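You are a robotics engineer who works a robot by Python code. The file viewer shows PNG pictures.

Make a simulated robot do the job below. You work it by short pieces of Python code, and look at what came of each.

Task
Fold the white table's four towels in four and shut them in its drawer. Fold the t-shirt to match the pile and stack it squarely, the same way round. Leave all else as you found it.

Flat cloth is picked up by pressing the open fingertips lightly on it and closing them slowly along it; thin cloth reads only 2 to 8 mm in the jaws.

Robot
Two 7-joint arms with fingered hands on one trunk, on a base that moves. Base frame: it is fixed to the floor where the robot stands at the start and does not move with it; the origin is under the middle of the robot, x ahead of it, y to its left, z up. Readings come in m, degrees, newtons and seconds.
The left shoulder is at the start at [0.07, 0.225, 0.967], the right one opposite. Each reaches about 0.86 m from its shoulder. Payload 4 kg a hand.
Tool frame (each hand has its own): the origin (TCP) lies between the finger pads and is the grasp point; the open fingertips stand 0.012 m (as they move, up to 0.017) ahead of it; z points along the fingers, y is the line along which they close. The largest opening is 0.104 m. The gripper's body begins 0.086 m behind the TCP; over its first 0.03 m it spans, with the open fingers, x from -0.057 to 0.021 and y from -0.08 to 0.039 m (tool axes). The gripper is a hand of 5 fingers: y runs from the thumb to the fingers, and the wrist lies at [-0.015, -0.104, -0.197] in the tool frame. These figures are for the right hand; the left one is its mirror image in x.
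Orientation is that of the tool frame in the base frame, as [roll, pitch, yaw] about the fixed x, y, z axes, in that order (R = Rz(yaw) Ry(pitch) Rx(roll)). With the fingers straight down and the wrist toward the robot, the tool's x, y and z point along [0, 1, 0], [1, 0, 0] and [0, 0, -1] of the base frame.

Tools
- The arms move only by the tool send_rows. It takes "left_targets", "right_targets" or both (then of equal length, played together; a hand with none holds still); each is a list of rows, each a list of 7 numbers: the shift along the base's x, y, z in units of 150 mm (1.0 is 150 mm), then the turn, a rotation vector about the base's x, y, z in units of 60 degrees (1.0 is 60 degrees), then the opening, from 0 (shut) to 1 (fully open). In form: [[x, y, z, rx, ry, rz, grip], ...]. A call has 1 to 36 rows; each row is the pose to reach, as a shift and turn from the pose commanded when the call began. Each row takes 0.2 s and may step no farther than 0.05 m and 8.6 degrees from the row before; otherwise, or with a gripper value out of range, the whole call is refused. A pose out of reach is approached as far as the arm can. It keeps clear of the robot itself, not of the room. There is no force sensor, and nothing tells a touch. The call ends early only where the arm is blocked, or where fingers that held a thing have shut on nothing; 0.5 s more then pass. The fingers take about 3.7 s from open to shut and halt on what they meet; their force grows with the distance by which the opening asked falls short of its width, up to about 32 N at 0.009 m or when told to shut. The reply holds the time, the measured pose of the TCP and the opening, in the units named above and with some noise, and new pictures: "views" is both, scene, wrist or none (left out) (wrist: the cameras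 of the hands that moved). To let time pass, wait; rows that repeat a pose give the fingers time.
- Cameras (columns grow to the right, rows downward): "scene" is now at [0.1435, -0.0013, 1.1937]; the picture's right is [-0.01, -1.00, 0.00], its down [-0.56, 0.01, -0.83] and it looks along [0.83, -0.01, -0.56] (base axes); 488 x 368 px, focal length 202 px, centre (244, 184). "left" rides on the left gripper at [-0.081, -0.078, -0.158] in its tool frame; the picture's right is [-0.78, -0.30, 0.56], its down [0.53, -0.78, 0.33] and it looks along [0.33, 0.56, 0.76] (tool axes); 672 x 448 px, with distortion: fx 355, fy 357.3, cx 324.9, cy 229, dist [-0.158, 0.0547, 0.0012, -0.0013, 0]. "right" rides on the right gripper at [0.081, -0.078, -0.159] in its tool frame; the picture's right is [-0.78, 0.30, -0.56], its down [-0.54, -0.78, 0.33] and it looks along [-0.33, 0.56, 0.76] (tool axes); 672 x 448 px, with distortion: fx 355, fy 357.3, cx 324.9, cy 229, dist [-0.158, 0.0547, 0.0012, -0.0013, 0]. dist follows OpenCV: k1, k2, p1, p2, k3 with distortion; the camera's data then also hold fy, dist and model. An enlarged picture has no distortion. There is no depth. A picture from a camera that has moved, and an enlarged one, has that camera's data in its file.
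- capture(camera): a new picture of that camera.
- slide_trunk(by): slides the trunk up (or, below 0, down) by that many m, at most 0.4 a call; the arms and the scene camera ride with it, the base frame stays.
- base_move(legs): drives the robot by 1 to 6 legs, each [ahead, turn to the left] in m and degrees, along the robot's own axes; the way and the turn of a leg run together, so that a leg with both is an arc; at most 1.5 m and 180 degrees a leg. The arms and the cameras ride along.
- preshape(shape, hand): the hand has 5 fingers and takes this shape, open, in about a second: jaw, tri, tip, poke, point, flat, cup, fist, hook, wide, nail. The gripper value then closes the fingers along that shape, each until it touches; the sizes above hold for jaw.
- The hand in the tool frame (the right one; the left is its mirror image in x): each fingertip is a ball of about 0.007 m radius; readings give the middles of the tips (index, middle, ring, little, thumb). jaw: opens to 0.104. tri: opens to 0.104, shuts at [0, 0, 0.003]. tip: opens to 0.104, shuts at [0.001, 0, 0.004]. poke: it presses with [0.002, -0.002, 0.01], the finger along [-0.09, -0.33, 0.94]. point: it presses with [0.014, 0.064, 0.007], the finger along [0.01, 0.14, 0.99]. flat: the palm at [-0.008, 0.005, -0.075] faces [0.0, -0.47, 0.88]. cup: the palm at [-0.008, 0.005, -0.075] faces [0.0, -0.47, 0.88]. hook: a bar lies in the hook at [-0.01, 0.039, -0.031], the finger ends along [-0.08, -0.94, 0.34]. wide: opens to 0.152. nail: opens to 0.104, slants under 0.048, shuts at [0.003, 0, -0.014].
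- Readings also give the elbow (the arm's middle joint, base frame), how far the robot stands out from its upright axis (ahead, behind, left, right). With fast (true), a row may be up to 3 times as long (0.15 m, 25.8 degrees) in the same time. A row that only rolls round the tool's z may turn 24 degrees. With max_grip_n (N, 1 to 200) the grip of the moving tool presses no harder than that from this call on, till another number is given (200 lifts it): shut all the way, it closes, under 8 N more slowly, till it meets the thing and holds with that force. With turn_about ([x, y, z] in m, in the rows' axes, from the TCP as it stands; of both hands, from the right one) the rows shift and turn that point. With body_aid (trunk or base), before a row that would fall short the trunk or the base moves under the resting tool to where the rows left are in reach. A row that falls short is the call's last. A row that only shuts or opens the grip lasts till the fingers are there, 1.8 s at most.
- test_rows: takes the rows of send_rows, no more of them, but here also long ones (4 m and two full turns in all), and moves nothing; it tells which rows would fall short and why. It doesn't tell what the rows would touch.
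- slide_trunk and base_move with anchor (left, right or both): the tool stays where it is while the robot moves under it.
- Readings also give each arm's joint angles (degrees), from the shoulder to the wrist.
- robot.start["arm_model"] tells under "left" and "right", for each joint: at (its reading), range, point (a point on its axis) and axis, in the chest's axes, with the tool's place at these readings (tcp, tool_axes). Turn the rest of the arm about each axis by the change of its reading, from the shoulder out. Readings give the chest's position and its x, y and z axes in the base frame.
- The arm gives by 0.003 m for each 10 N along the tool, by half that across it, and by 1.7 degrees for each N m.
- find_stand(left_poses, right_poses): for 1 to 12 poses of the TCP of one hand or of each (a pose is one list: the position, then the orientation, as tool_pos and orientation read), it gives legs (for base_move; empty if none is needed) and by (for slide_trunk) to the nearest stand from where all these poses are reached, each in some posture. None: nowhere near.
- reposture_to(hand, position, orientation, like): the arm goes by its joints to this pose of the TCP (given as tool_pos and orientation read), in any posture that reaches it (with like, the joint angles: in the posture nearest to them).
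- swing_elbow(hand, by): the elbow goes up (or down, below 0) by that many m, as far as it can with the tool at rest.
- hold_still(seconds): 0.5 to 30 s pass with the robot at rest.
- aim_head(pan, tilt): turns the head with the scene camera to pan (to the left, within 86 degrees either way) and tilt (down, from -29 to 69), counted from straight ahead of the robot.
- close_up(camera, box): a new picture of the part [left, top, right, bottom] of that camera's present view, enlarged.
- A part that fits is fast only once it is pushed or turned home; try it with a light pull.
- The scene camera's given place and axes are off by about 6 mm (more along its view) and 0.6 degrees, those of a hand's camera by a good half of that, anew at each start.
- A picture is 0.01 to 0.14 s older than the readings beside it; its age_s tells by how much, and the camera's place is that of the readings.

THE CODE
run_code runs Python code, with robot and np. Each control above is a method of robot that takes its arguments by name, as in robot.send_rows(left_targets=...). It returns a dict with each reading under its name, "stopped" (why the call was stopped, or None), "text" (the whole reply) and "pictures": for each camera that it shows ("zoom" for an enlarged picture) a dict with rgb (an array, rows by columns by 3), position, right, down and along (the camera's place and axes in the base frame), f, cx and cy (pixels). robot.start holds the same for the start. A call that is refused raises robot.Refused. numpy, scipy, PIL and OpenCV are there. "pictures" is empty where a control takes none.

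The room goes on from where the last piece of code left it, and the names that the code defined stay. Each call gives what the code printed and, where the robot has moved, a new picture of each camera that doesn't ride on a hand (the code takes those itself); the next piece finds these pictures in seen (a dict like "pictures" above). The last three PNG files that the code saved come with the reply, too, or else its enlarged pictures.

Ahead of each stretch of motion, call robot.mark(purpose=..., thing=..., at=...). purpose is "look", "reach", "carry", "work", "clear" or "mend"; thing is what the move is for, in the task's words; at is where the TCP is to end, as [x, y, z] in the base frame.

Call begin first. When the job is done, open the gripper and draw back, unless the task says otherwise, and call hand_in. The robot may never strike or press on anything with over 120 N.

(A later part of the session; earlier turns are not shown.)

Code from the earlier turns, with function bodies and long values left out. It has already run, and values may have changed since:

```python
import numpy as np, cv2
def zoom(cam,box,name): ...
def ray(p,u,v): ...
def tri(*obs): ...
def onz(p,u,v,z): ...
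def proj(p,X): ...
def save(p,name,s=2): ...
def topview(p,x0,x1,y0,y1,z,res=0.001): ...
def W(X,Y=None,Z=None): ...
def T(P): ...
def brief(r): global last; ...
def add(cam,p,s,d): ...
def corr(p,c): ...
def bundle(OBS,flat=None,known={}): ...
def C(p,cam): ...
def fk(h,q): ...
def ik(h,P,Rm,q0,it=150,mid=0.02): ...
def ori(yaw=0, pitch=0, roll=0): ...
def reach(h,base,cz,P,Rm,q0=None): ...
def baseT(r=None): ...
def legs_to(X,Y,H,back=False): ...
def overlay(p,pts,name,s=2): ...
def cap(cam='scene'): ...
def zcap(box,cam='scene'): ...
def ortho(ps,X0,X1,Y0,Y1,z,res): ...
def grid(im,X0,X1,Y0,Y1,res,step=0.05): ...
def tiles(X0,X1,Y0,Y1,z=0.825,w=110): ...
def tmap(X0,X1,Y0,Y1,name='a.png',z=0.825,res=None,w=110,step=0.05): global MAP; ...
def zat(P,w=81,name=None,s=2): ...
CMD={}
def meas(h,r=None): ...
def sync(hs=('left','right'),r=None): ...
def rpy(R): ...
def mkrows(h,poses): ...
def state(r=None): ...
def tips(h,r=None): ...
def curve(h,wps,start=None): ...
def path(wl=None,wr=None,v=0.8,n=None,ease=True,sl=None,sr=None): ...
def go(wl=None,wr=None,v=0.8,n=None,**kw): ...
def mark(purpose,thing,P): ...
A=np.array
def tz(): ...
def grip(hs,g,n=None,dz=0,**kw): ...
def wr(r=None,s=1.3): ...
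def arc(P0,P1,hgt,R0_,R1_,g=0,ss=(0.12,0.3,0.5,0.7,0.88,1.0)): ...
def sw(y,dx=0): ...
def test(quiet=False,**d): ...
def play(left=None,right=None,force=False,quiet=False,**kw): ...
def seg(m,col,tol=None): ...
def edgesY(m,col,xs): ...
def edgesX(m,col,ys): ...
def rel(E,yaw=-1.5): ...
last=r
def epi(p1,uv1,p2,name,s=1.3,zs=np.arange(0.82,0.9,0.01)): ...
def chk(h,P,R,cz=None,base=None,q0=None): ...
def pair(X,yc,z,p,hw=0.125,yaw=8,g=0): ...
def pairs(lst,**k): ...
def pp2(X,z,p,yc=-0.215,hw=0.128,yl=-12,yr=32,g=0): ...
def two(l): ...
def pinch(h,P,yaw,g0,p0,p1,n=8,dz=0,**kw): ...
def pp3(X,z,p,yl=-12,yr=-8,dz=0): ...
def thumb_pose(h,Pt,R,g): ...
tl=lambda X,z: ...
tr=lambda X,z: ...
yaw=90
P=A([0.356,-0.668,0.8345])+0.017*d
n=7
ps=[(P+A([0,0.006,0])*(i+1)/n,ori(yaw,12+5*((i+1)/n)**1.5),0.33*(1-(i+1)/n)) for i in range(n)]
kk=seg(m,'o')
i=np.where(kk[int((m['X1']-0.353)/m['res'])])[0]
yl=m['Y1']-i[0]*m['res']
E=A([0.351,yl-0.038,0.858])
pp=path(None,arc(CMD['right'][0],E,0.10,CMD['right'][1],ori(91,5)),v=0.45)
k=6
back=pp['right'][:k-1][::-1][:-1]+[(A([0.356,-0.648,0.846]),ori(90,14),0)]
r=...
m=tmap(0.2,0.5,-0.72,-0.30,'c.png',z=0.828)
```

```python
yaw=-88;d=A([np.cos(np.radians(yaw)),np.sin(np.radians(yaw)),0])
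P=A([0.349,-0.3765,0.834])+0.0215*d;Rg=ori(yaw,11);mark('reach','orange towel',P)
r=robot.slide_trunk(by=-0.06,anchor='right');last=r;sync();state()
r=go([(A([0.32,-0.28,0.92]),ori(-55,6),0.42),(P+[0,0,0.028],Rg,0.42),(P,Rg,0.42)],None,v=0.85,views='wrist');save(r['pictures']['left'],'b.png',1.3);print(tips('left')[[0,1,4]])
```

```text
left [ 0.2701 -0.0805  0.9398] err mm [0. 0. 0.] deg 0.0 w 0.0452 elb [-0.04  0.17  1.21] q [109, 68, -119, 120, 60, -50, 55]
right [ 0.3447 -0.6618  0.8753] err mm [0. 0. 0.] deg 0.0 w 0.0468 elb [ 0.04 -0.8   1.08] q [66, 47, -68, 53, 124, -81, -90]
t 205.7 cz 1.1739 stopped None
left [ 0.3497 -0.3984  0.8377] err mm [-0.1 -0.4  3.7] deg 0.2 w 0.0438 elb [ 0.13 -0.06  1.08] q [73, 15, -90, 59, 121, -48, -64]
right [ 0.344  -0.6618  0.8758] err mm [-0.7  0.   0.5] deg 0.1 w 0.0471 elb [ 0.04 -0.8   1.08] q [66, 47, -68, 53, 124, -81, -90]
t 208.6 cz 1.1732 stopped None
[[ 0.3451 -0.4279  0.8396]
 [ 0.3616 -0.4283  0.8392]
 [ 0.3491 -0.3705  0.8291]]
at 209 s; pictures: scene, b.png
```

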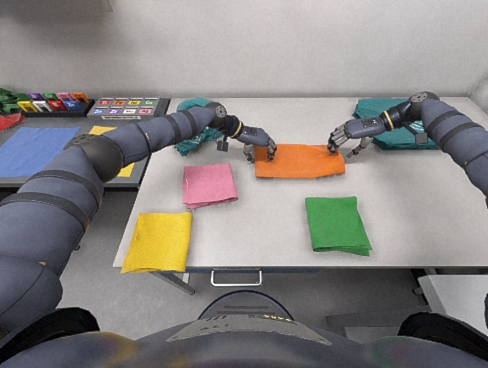

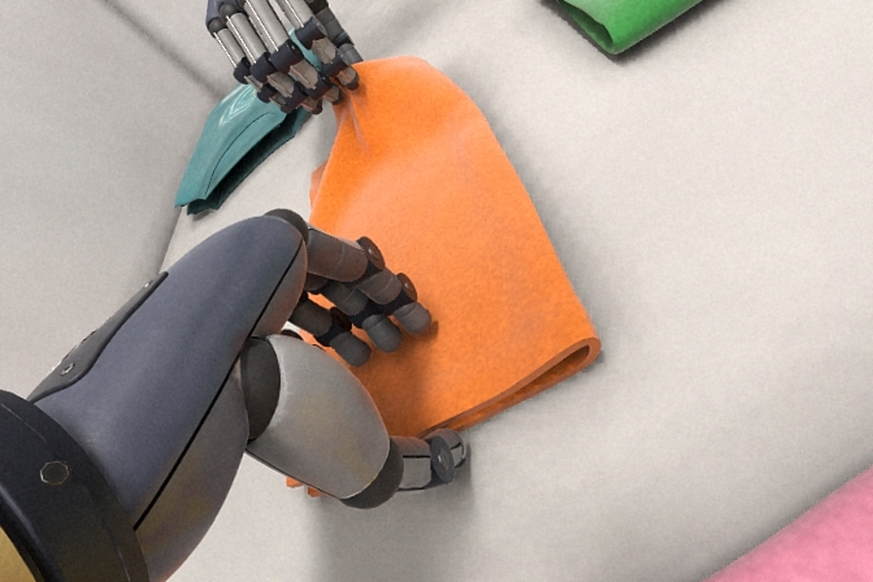

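```python
r=pinch('left',P,yaw,0.42,11,26,views='wrist');save(r['pictures']['left'],'a.png',1.3);print(tips('left')[[0,1,4]])
mark('mend','orange towel',(0.35,-0.70,0.875))
r=go(None,[(A([0.352,-0.672,0.868]),ori(88,12),0.5),(A([0.354,-0.70,0.872]),ori(88,12),0.55)],n=6,views='wrist');wr(r)
m=tmap(0.2,0.5,-0.72,-0.30,'c.png',z=0.828)
```

```text
left [ 0.3504 -0.3979  0.8342] err mm [0.7 0.1 0.2] deg 0.3 w 0.0085 elb [ 0.11 -0.04  1.03] q [64, 18, -79, 58, 131, -48, -80]
right [ 0.3449 -0.6619  0.8749] err mm [ 0.2 -0.2 -0.4] deg 0.0 w 0.0464 elb [ 0.04 -0.8   1.08] q [66, 47, -68, 53, 124, -81, -90]
t 210.6 cz 1.173 stopped None
[[ 0.35   -0.4135  0.8363]
 [ 0.3614 -0.4047  0.8357]
 [ 0.3475 -0.3988  0.8375]]
left [ 0.3504 -0.3981  0.8344] err mm [ 0.6 -0.1  0.4] deg 0.2 w 0.0035 elb [ 0.11 -0.04  1.03] q [64, 18, -79, 58, 131, -48, -80]
right [ 0.3542 -0.7007  0.8718] err mm [ 0.2 -0.7 -0.2] deg 0.4 w 0.0571 elb [ 0.06 -0.78  1.09] q [69, 42, -67, 36, 123, -90, -99]
t 212.6 cz 1.173 stopped None
at 213 s; pictures: scene, a.png, b.png, c.png
```

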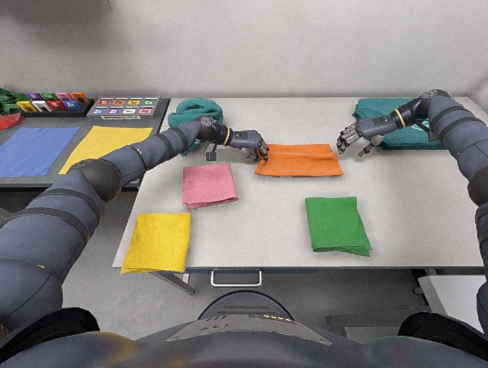

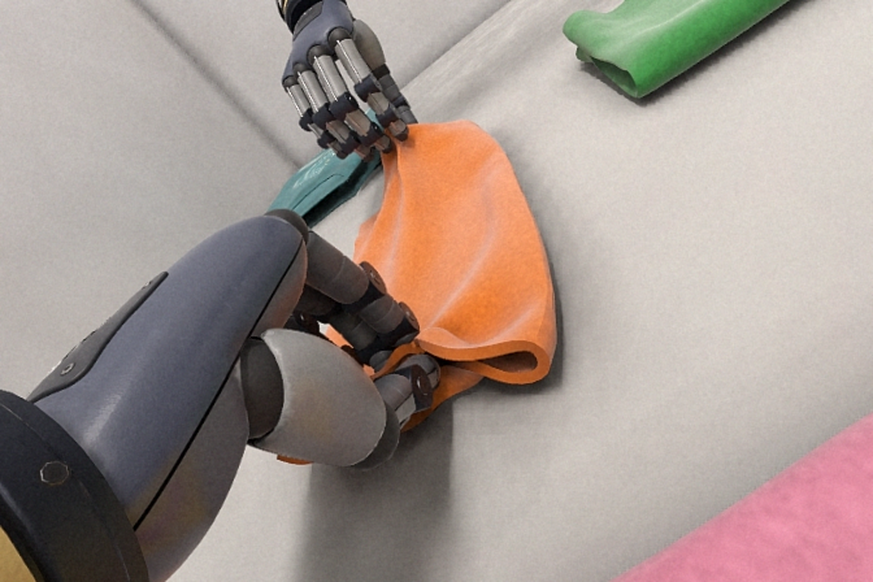

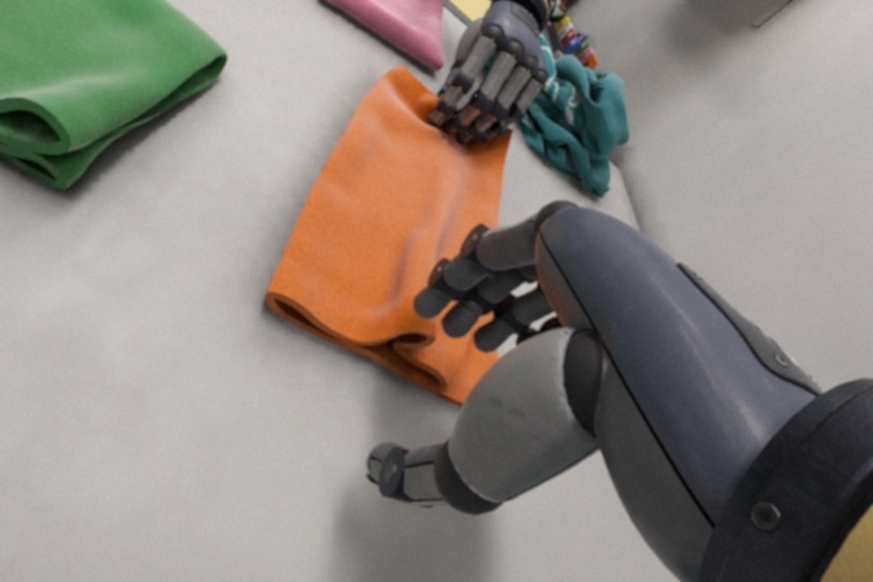

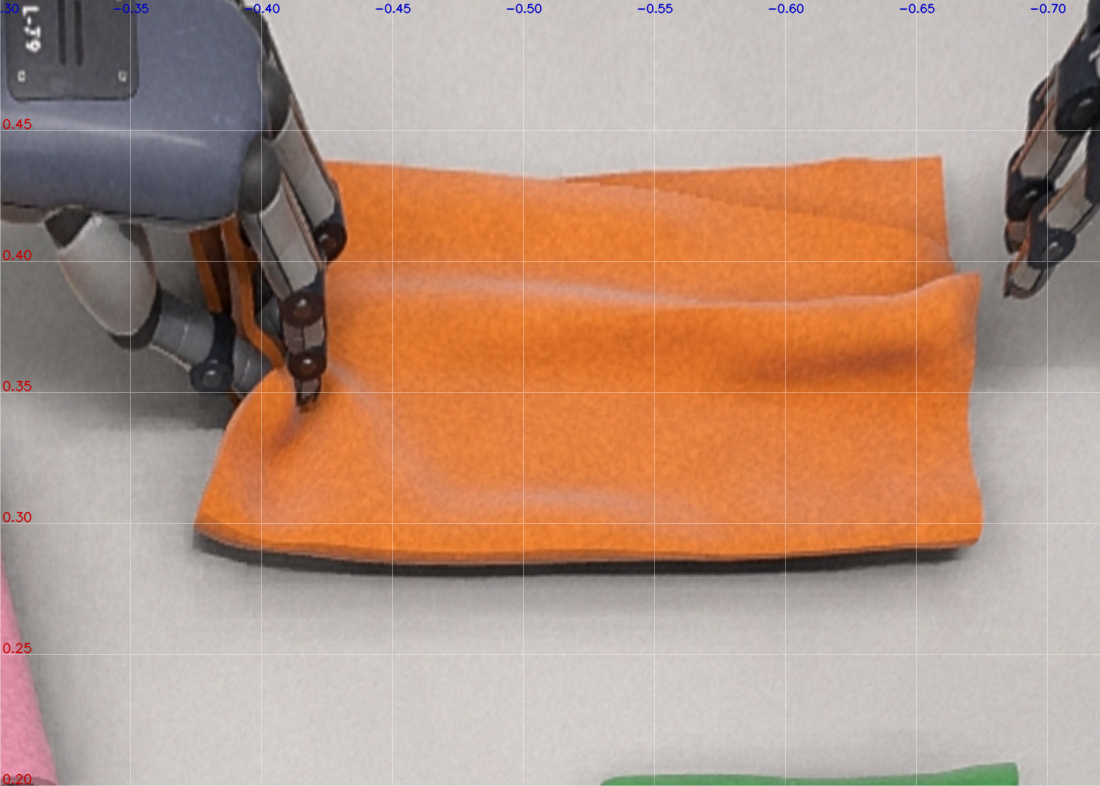

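```python
ZR=zcap([190,190,400,330],'right');save(ZR,'a.png',1.3);save(zcap([230,200,470,360],'left'),'b.png',1.3);Zs=zat((0.37,-0.62,0.83),60,'c.png')
```

```text
at 213 s; pictures: a.png, b.png, c.png
```

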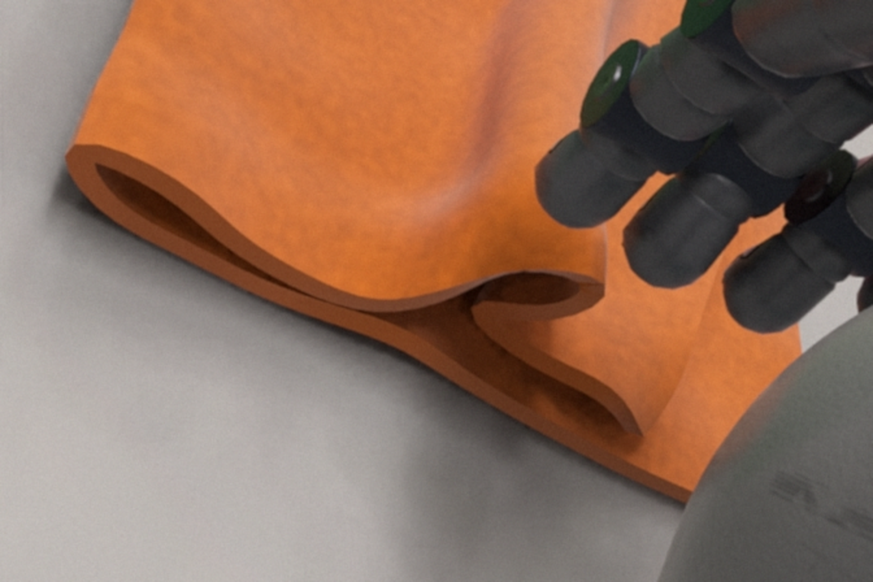

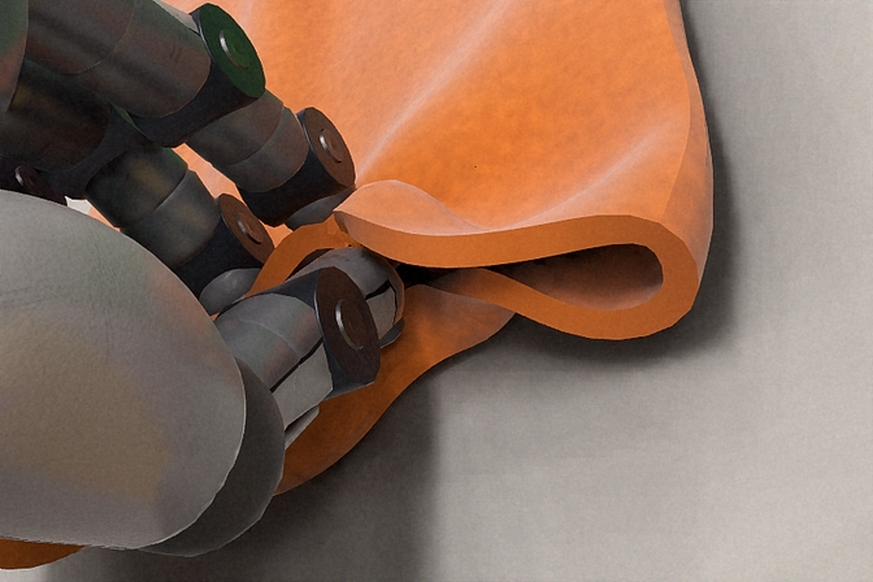

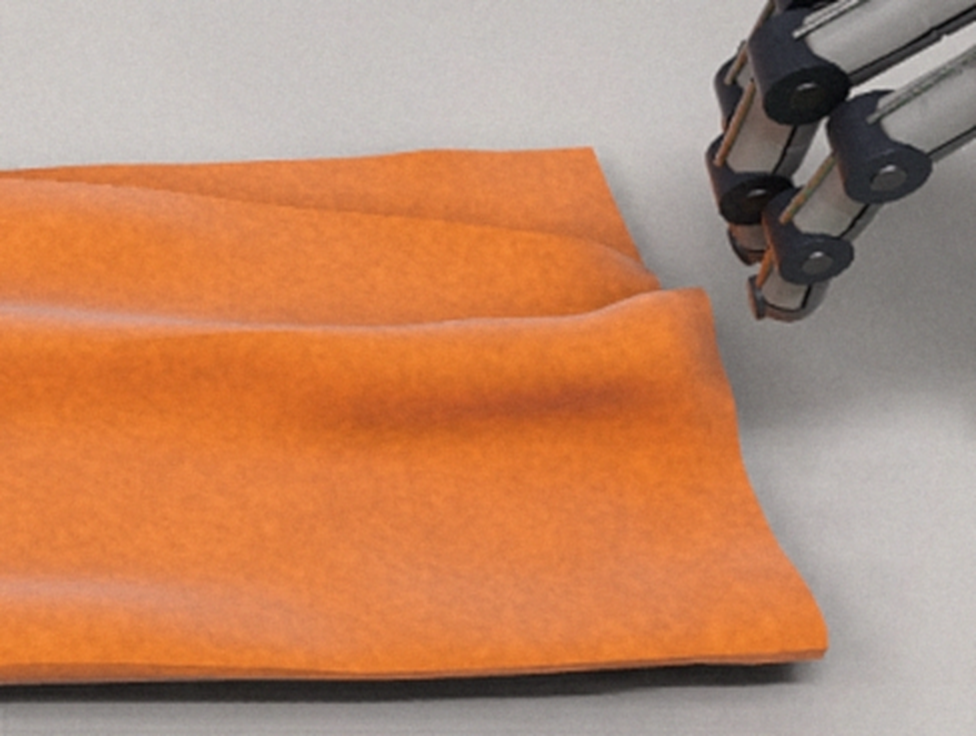

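```python
mark('mend','orange towel',(0.34,-0.33,0.89))
r=go([(P+[0,0.004,0.004],ori(yaw,22),0.15),(P+[0,0.016,0.008],ori(yaw,16),0.35),(P+[0,0.03,0.02],ori(yaw,12),0.42),(P+[-0.005,0.05,0.055],ori(yaw+5,10),0.42)],None,n=10,views='wrist');wr(r)
m=tmap(0.2,0.5,-0.72,-0.30,'c.png',z=0.828);edgesY(m,'o',[0.30,0.32,0.335,0.35,0.38,0.41]);edgesX(m,'o',[-0.39,-0.5,-0.6])
```

```text
left [ 0.3446 -0.3479  0.8885] err mm [-0.2  0.  -0.5] deg 0.3 w 0.0447 elb [0.12 0.01 1.12] q [80, 26, -93, 74, 119, -45, -52]
right [ 0.3541 -0.7003  0.8718] err mm [ 0.1 -0.3 -0.2] deg 0.4 w 0.0571 elb [ 0.06 -0.78  1.09] q [69, 42, -67, 36, 123, -90, -99]
t 214.9 cz 1.174 stopped None
X 0.3 Y -0.3191 .. -0.6211
X 0.32 Y -0.3187 .. -0.6181
X 0.335 Y -0.3187 .. -0.6173
X 0.35 Y -0.3191 .. -0.6184
X 0.38 Y -0.3187 .. -0.6200
X 0.41 Y -0.3168 .. -0.6123
Y -0.39 X 0.2816 .. 0.4065
Y -0.5 X 0.2835 .. 0.4339
Y -0.6 X 0.2854 .. 0.4351
at 215 s; pictures: scene, a.png, c.png
```

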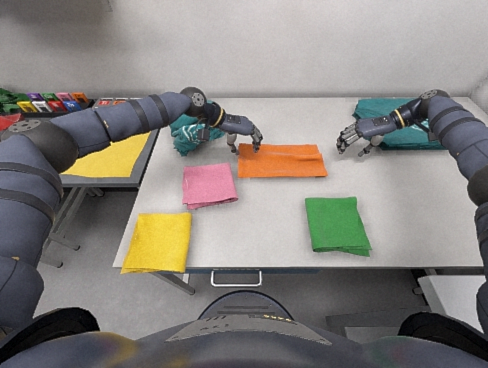

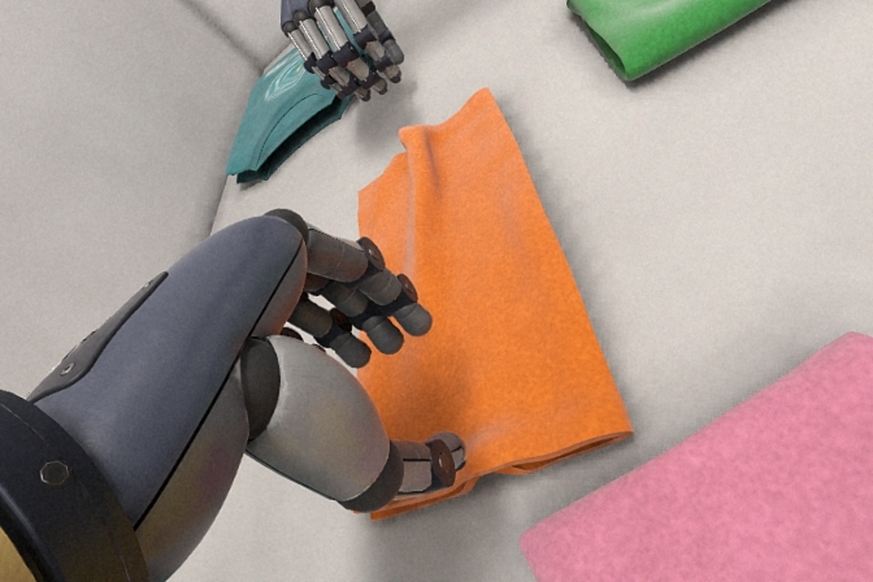

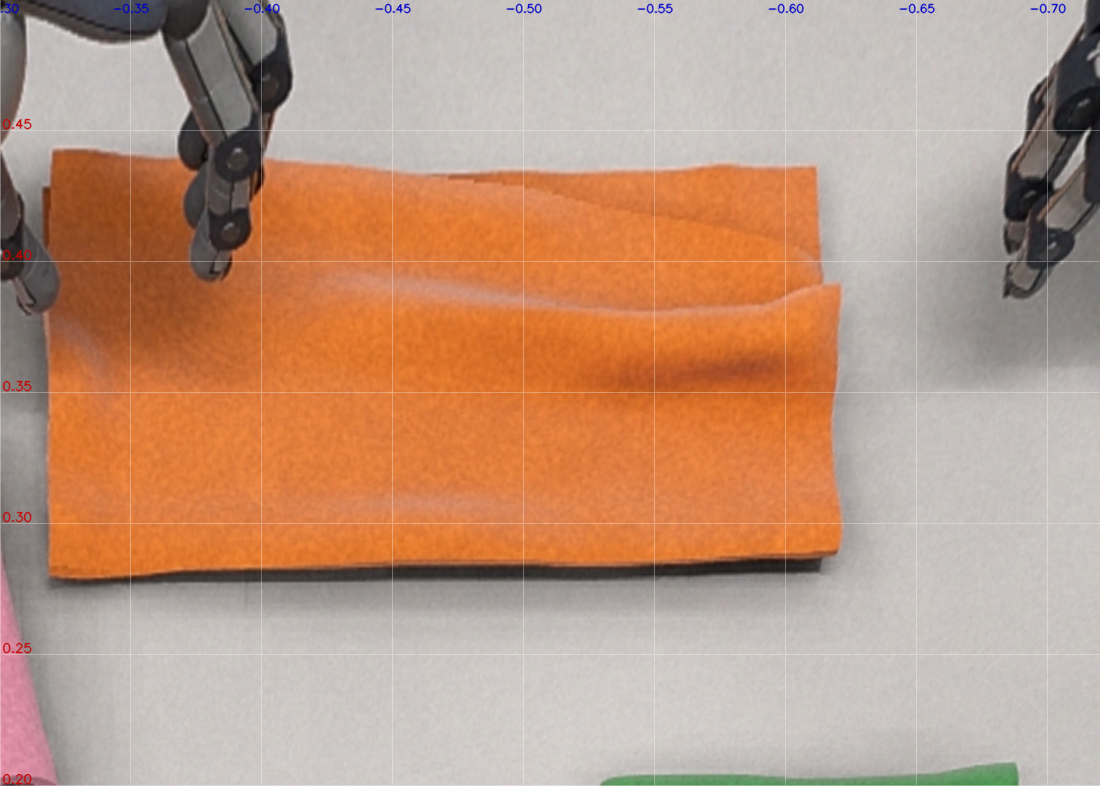

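```python
yaw=90;d=A([0,1.,0]);g=0.45
P=A([0.336,-0.617,0.8365])+(0.004+0.031)*d;Rg=ori(yaw,2);mark('reach','orange towel',P)
r=go([(A([0.33,-0.26,0.94]),ori(-55,8),0.42),(A([0.29,-0.12,0.98]),ori(-25,4),0.42),(A([0.26,-0.04,0.99]),ori(-10,0),0.42)],[(A([0.345,-0.64,0.885]),ori(90,7),0.5),(P+[0,0,0.028],Rg,g),(P,Rg,g)],v=0.85,views='wrist');save(r['pictures']['right'],'a.png',1.3);print(tips('right')[[0,1,4]])
r=pinch('right',P,yaw,g,2,8,n=9,dz=-0.001,views='wrist');wr(r);print(tips('right')[[0,1,4]]);zat(P,60,'c.png');
```

```text
left [ 0.2593 -0.0396  0.99  ] err mm [-0.7  0.4  0. ] deg 0.4 w 0.0447 elb [-0.08  0.19  1.21] q [116, 75, -117, 120, 71, -56, 42]
right [ 0.3364 -0.5813  0.8386] err mm [0.4 0.7 2.1] deg 0.2 w 0.0475 elb [ 0.06 -0.78  1.08] q [66, 43, -74, 65, 113, -72, -78]
t 217.6 cz 1.1726 stopped None
[[ 0.3303 -0.5505  0.8358]
 [ 0.3474 -0.5498  0.836 ]
 [ 0.3358 -0.6129  0.8337]]
left [ 0.2597 -0.0401  0.9899] err mm [-0.3 -0.1 -0.1] deg 0.2 w 0.0447 elb [-0.08  0.19  1.21] q [116, 75, -117, 120, 71, -56, 42]
right [ 0.3358 -0.5824  0.8368] err mm [-0.2 -0.4  1.3] deg 0.1 w 0.0105 elb [ 0.05 -0.78  1.07] q [64, 43, -70, 62, 118, -73, -84]
t 219.9 cz 1.1726 stopped None
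[[ 0.3276 -0.5677  0.8345]
 [ 0.3466 -0.5683  0.8347]
 [ 0.3328 -0.5845  0.8388]]
at 220 s; pictures: scene, a.png, b.png, c.png
```

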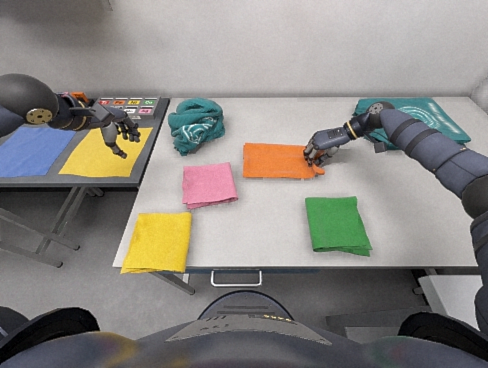

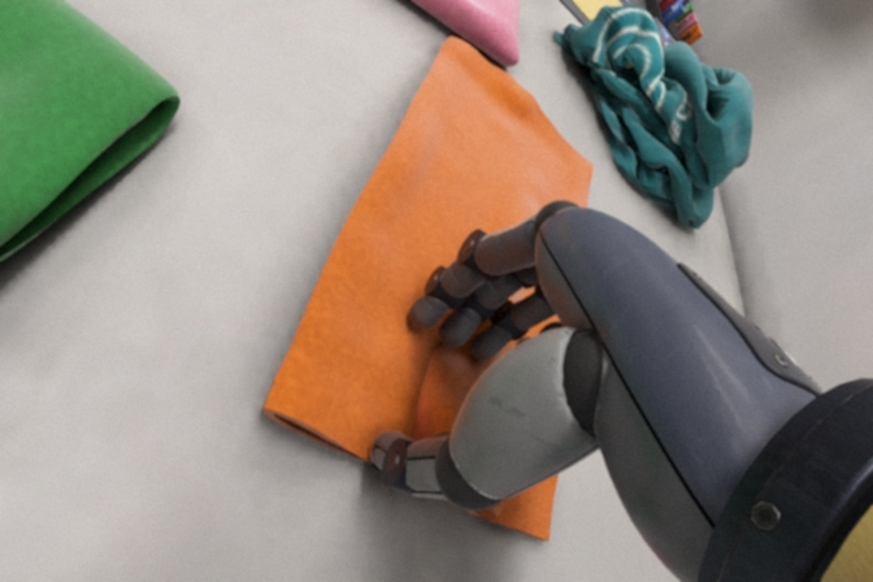

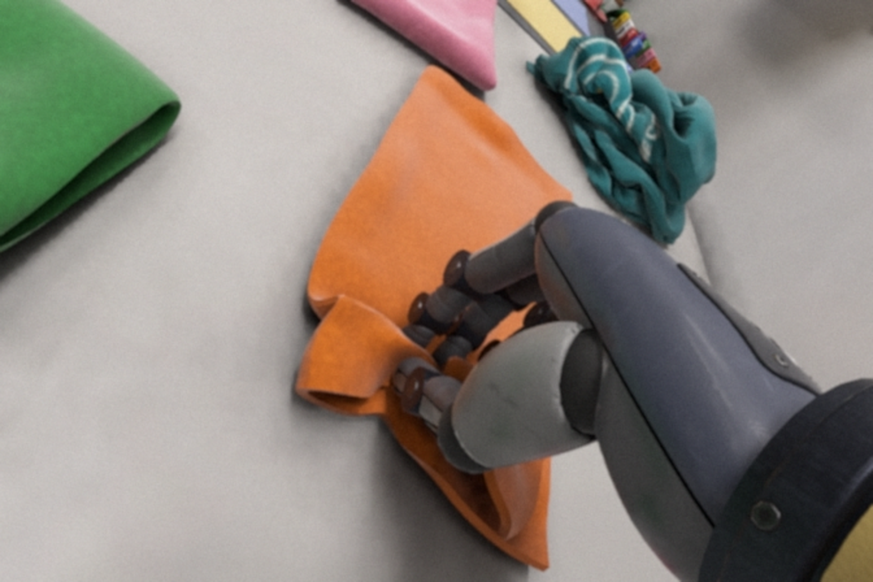

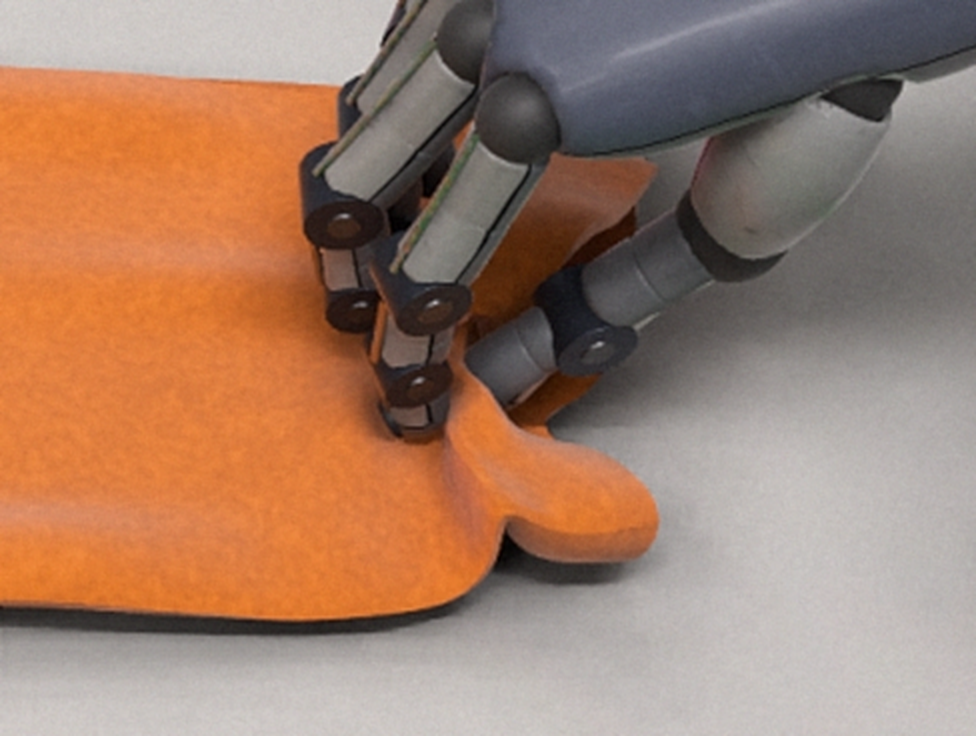

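```python
m=tmap(0.2,0.5,-0.72,-0.30,'a.png',z=0.828);edgesY(m,'o',[0.30,0.335,0.38,0.41]);edgesX(m,'o',[-0.36,-0.45,-0.53])
kk=seg(m,'o');i=np.where(kk[int((m['X1']-0.335)/m['res'])])[0];yl=m['Y1']-i[0]*m['res']
E=A([0.335,yl-0.052,0.86]);print(E);mark('work','orange towel',E)
pp=path(None,arc(CMD['right'][0],E,0.09,CMD['right'][1],ori(90,0)),v=0.4);print(len(pp['right']))
k=6
r=play(None,pp['right'][:k],views='wrist');wr(r);zat(CMD['right'][0]-[0,0,0.03],90,'c.png');
```

```text
X 0.3 Y -0.3355 .. -0.6119
X 0.335 Y -0.3367 .. -0.5848
X 0.38 Y -0.3359 .. -0.6119
X 0.41 Y -0.3363 .. -0.5642
Y -0.36 X 0.2797 .. 0.4423
Y -0.45 X 0.2785 .. 0.4366
Y -0.53 X 0.2747 .. 0.4294
[ 0.335  -0.3887  0.86  ]
14
left [ 0.26   -0.0404  0.9898] err mm [ 0.  -0.4 -0.2] deg 0.2 w 0.0447 elb [-0.08  0.19  1.21] q [116, 75, -117, 120, 71, -56, 42]
right [ 0.3359 -0.5118  0.9296] err mm [ 0.3 -0.4  0.2] deg 0.1 w 0.0042 elb [ 0.07 -0.78  1.11] q [74, 41, -73, 74, 113, -72, -64]
t 222.1 cz 1.173 stopped None
at 223 s; pictures: scene, a.png, b.png, c.png
```

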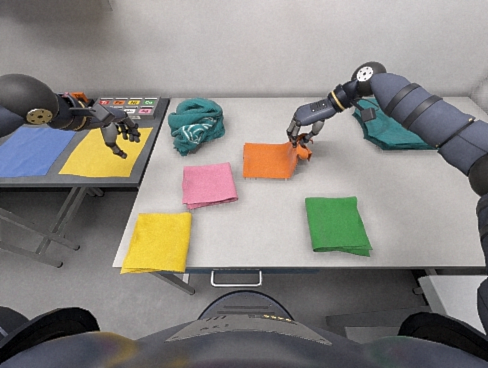

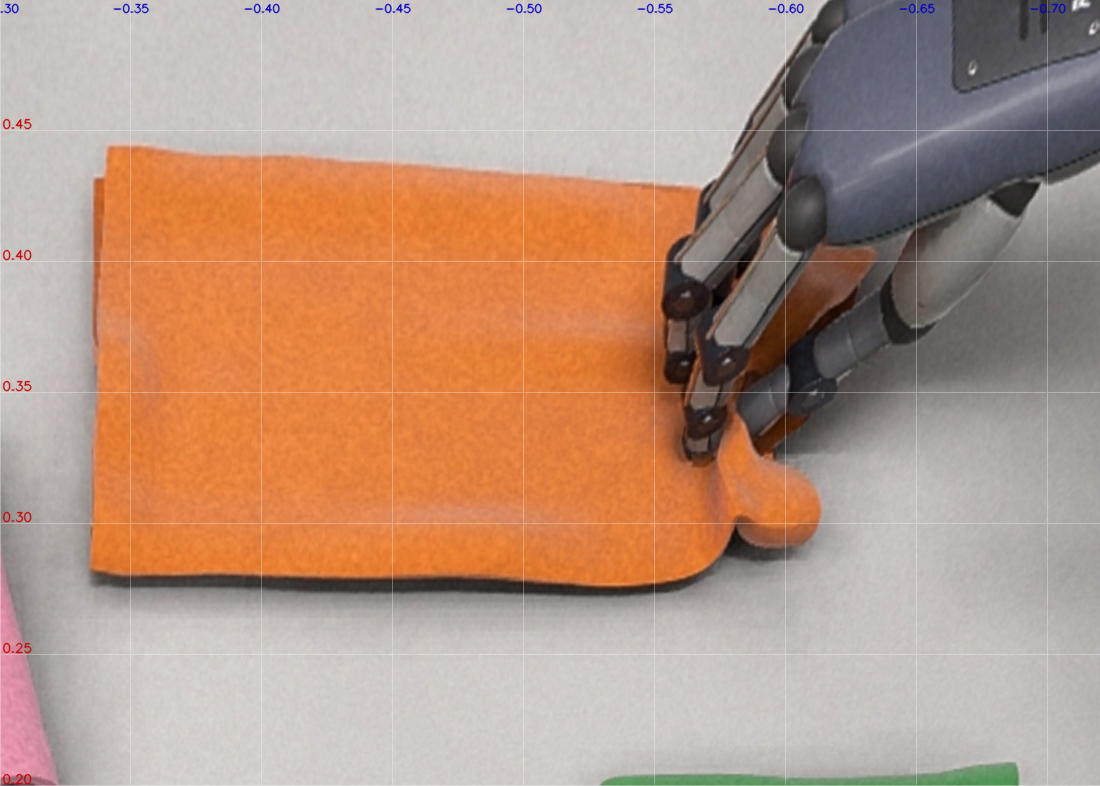

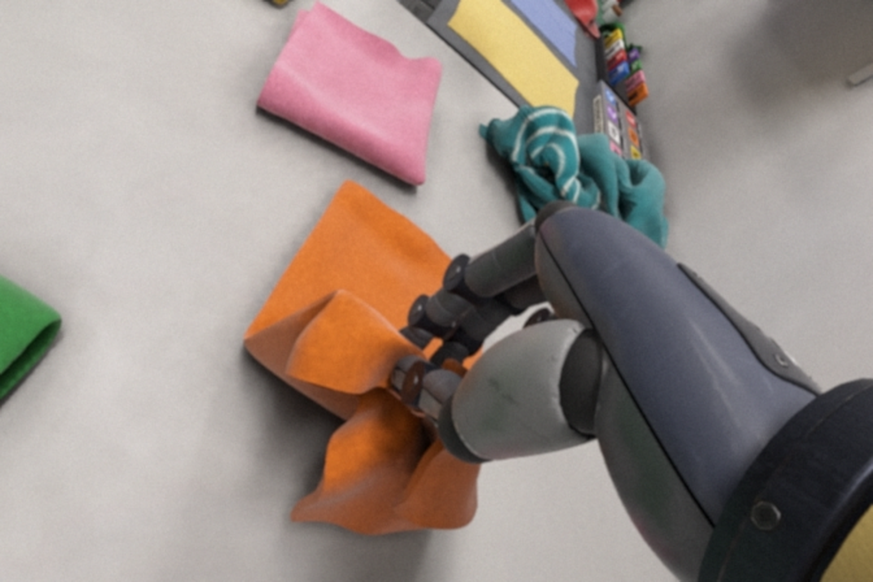

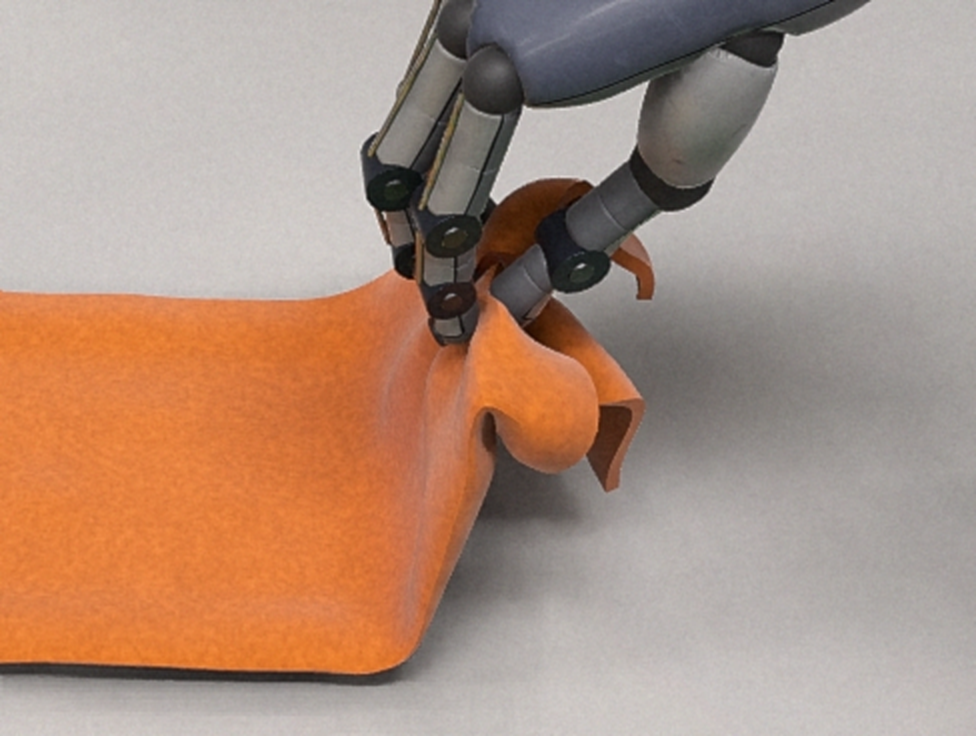

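```python
r=go(None,[(A([0.336,-0.47,0.945]),ori(98,2),0),(A([0.336,-0.425,0.92]),ori(104,-4),0),(A([0.336,-0.398,0.885]),ori(104,-8),0),(A([0.336,-0.390,0.866]),ori(100,-10),0)],v=0.5,views='wrist');wr(r)
m=tmap(0.22,0.5,-0.56,-0.28,'c.png',z=0.832)
```

```text
left [ 0.2601 -0.0401  0.9896] err mm [ 0.1 -0.1 -0.4] deg 0.2 w 0.0447 elb [-0.08  0.19  1.21] q [116, 75, -117, 120, 71, -56, 42]
right [ 0.3362 -0.3893  0.8655] err mm [ 0.2  0.7 -0.5] deg 0.3 w 0.004 elb [ 0.13 -0.66  1.1 ] q [76, 19, -83, 65, 100, -71, -59]
t 224.6 cz 1.1729 stopped None
at 225 s; pictures: scene, b.png, c.png
```

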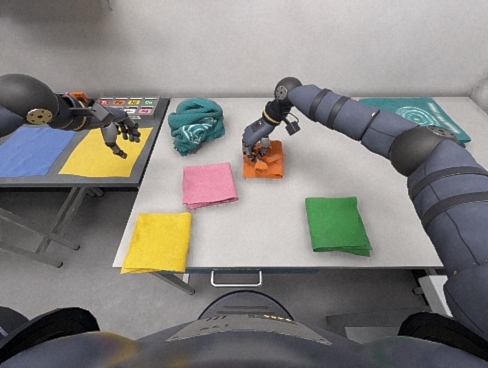

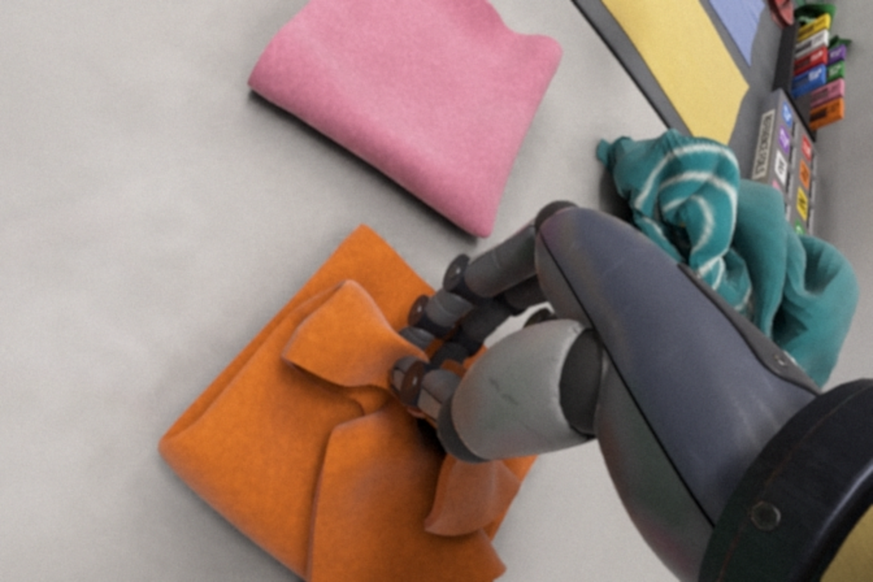

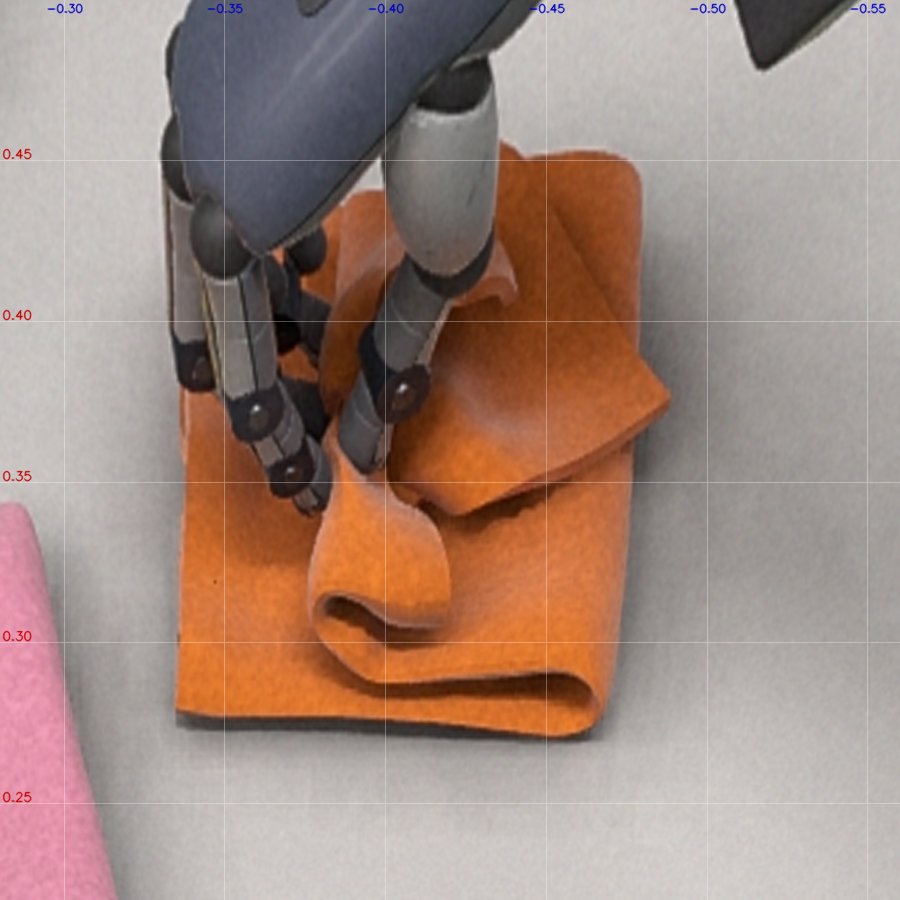

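```python
E=A([0.334,-0.395,0.866]);mark('clear','orange towel',(0.34,-0.52,0.93))
r=go(None,[(E+[0,0,0.002],ori(97,-10),0.12),(E+[0,0.002,0.010],ori(95,-8),0.4),(E+[0,0.006,0.035],ori(92,-4),0.45)],n=8,quiet=True)
r=go(None,[(E+[0,0.0,0.06],ori(90,0),0.45),(A([0.34,-0.47,0.94]),ori(85,10),0.42),(A([0.35,-0.535,0.915]),ori(80,22),0.4)],v=0.8,views='wrist');wr(r)
m=tmap(0.22,0.5,-0.56,-0.28,'c.png',z=0.832)
```

```text
left [ 0.26   -0.04    0.9897] err mm [-0.  -0.  -0.3] deg 0.3 w 0.0447 elb [-0.08  0.19  1.21] q [116, 75, -117, 120, 71, -56, 42]
right [ 0.3504 -0.5358  0.9147] err mm [ 0.4 -0.8 -0.3] deg 0.4 w 0.0429 elb [ 0.04 -0.8   1.07] q [62, 46, -63, 72, 125, -64, -73]
t 228.1 cz 1.1724 stopped None
at 228 s; pictures: scene, b.png, c.png
```

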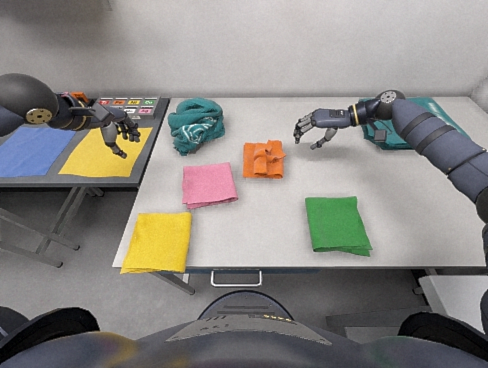

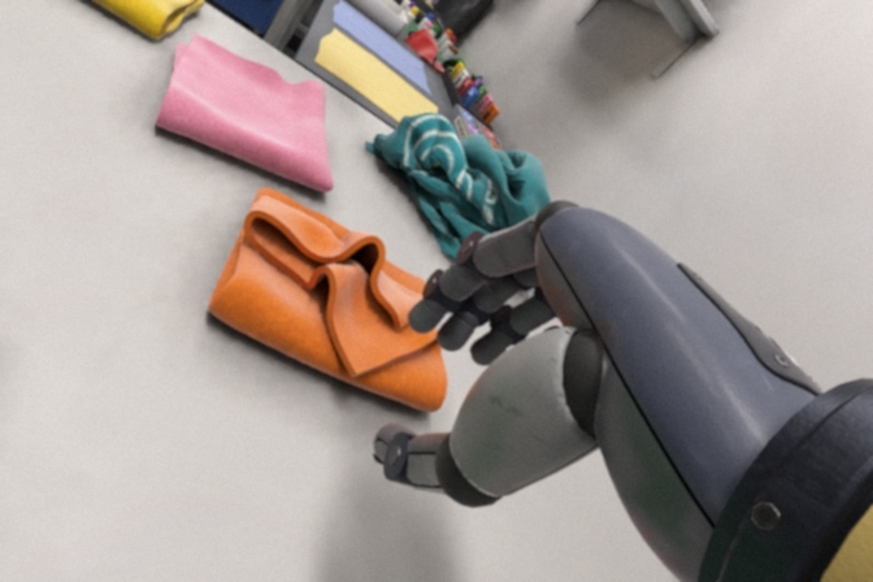

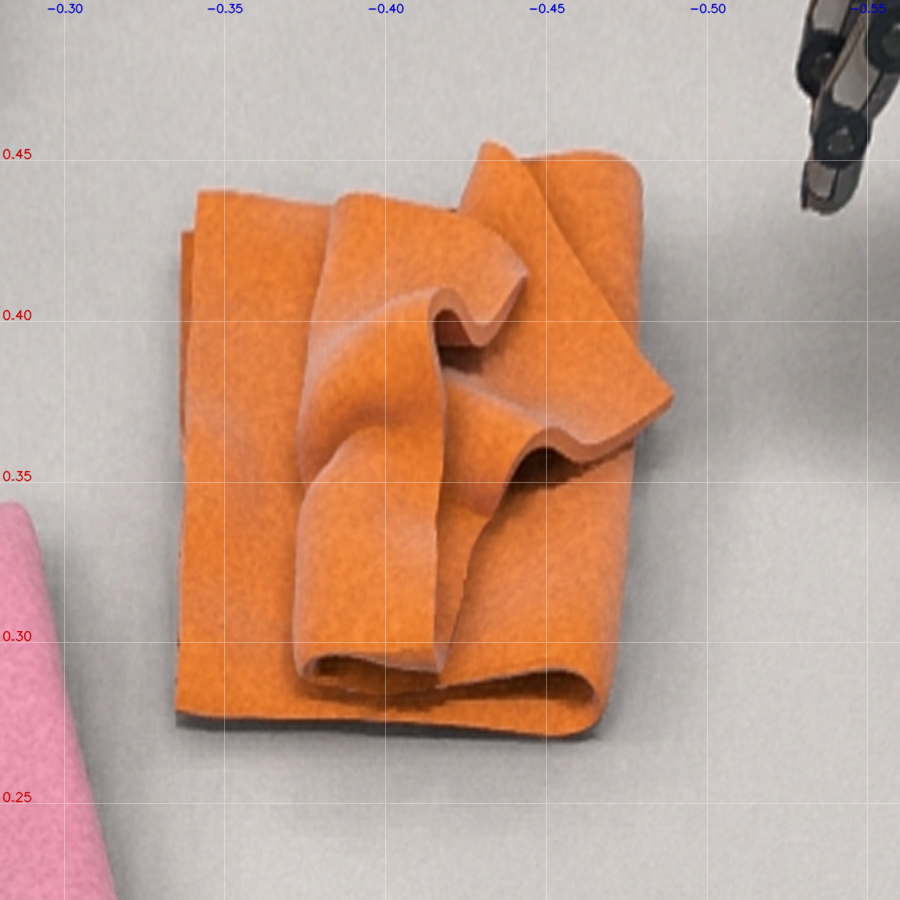

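```python
ZR=zcap([150,130,370,330],'right');Zs=zat((0.36,-0.42,0.85),70,'b.png');save(ZR,'a.png',1.3)
def mp(X,Y): return proj(Zs,W(X,Y,0.832))[0]
pts=[mp(0.376,-0.489),mp(0.366,-0.451),mp(0.341,-0.433),mp(0.293,-0.417),mp(0.414,-0.444),mp(0.41,-0.418)]
epi(Zs,pts,ZR,'c.png',zs=np.arange(0.83,0.895,0.005))
```

```text
at 228 s; pictures: b.png, a.png, c.png
```

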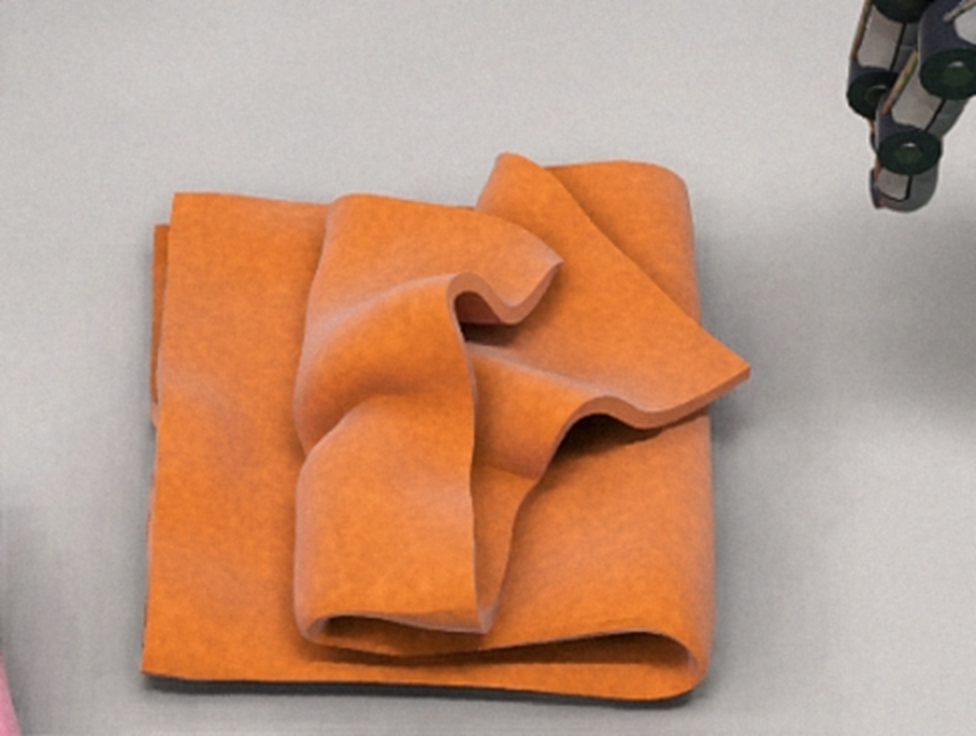

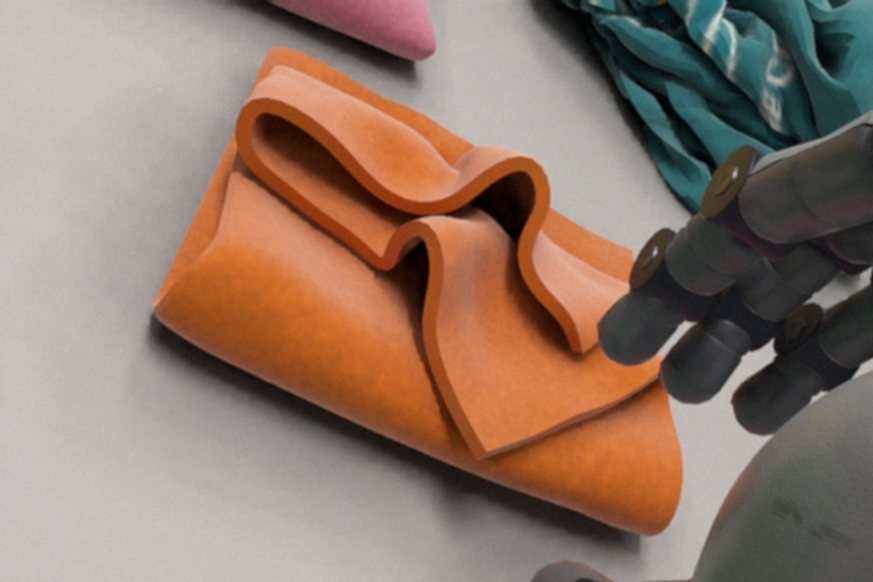

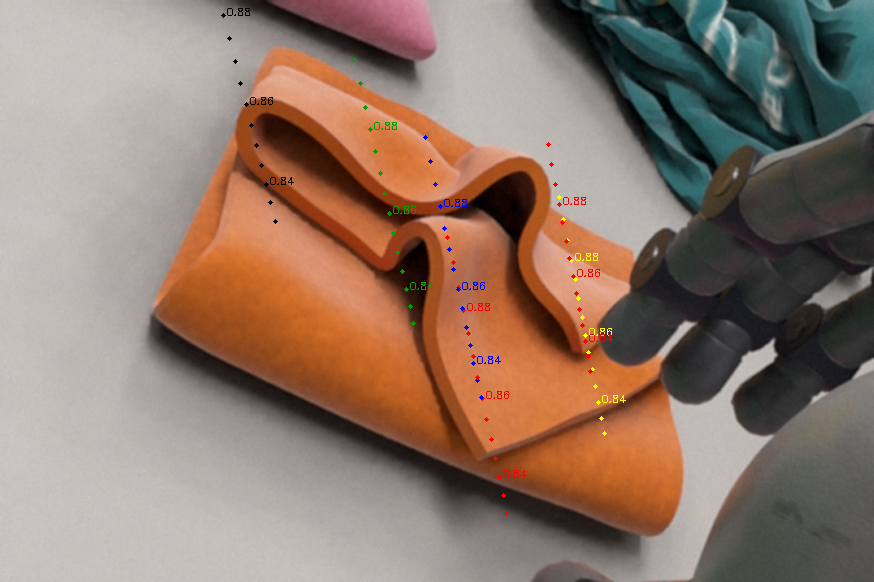

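```python
print(T(onz(Zs,*pts[1],0.872)),T(onz(Zs,*pts[0],0.846)),T(onz(Zs,*pts[2],0.848)))
g=0.8
def tp(X,Y,z,yaw=72,p=32): return thumb_pose('right',(X,Y,z),ori(yaw,p),g)
mark('mend','orange towel',(0.39,-0.30,0.90))
r=go(None,[tp(0.325,-0.49,0.872),tp(0.327,-0.468,0.857),tp(0.337,-0.44,0.8555)],v=0.45,views='wrist');save(r['pictures']['right'],'a.png',1.3);print(tips('right')[4])
r=go(None,[tp(0.346,-0.426,0.861),tp(0.358,-0.412,0.880,74),tp(0.372,-0.388,0.894,78,30),tp(0.383,-0.358,0.890,82,27),tp(0.388,-0.335,0.880,85,25)],n=14,views='wrist');wr(r)
m=tmap(0.22,0.5,-0.56,-0.26,'c.png',z=0.832)
```

```text
[ 0.3297 -0.4431  0.872 ] [ 0.363  -0.4852  0.846 ] [ 0.3272 -0.4304  0.848 ]
left [ 0.2601 -0.0401  0.9896] err mm [ 0.1 -0.1 -0.4] deg 0.2 w 0.0447 elb [-0.08  0.19  1.21] q [116, 75, -117, 120, 71, -56, 42]
right [ 0.3502 -0.4011  0.8844] err mm [0.7 0.5 0.1] deg 0.3 w 0.0829 elb [ 0.05 -0.76  1.02] q [54, 37, -64, 80, 121, -39, -66]
t 229.8 cz 1.1732 stopped None
[ 0.3378 -0.4399  0.8556]
left [ 0.2601 -0.0402  0.9897] err mm [ 0.1 -0.2 -0.3] deg 0.2 w 0.0447 elb [-0.08  0.19  1.21] q [116, 75, -117, 120, 71, -56, 42]
right [ 0.392  -0.2921  0.9036] err mm [ 0.2 -0.5 -0. ] deg 0.1 w 0.0829 elb [ 0.13 -0.63  1.06] q [67, 13, -68, 51, 119, -56, -70]
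t 233.0 cz 1.1734 stopped None
at 233 s; pictures: scene, a.png, b.png, c.png
```

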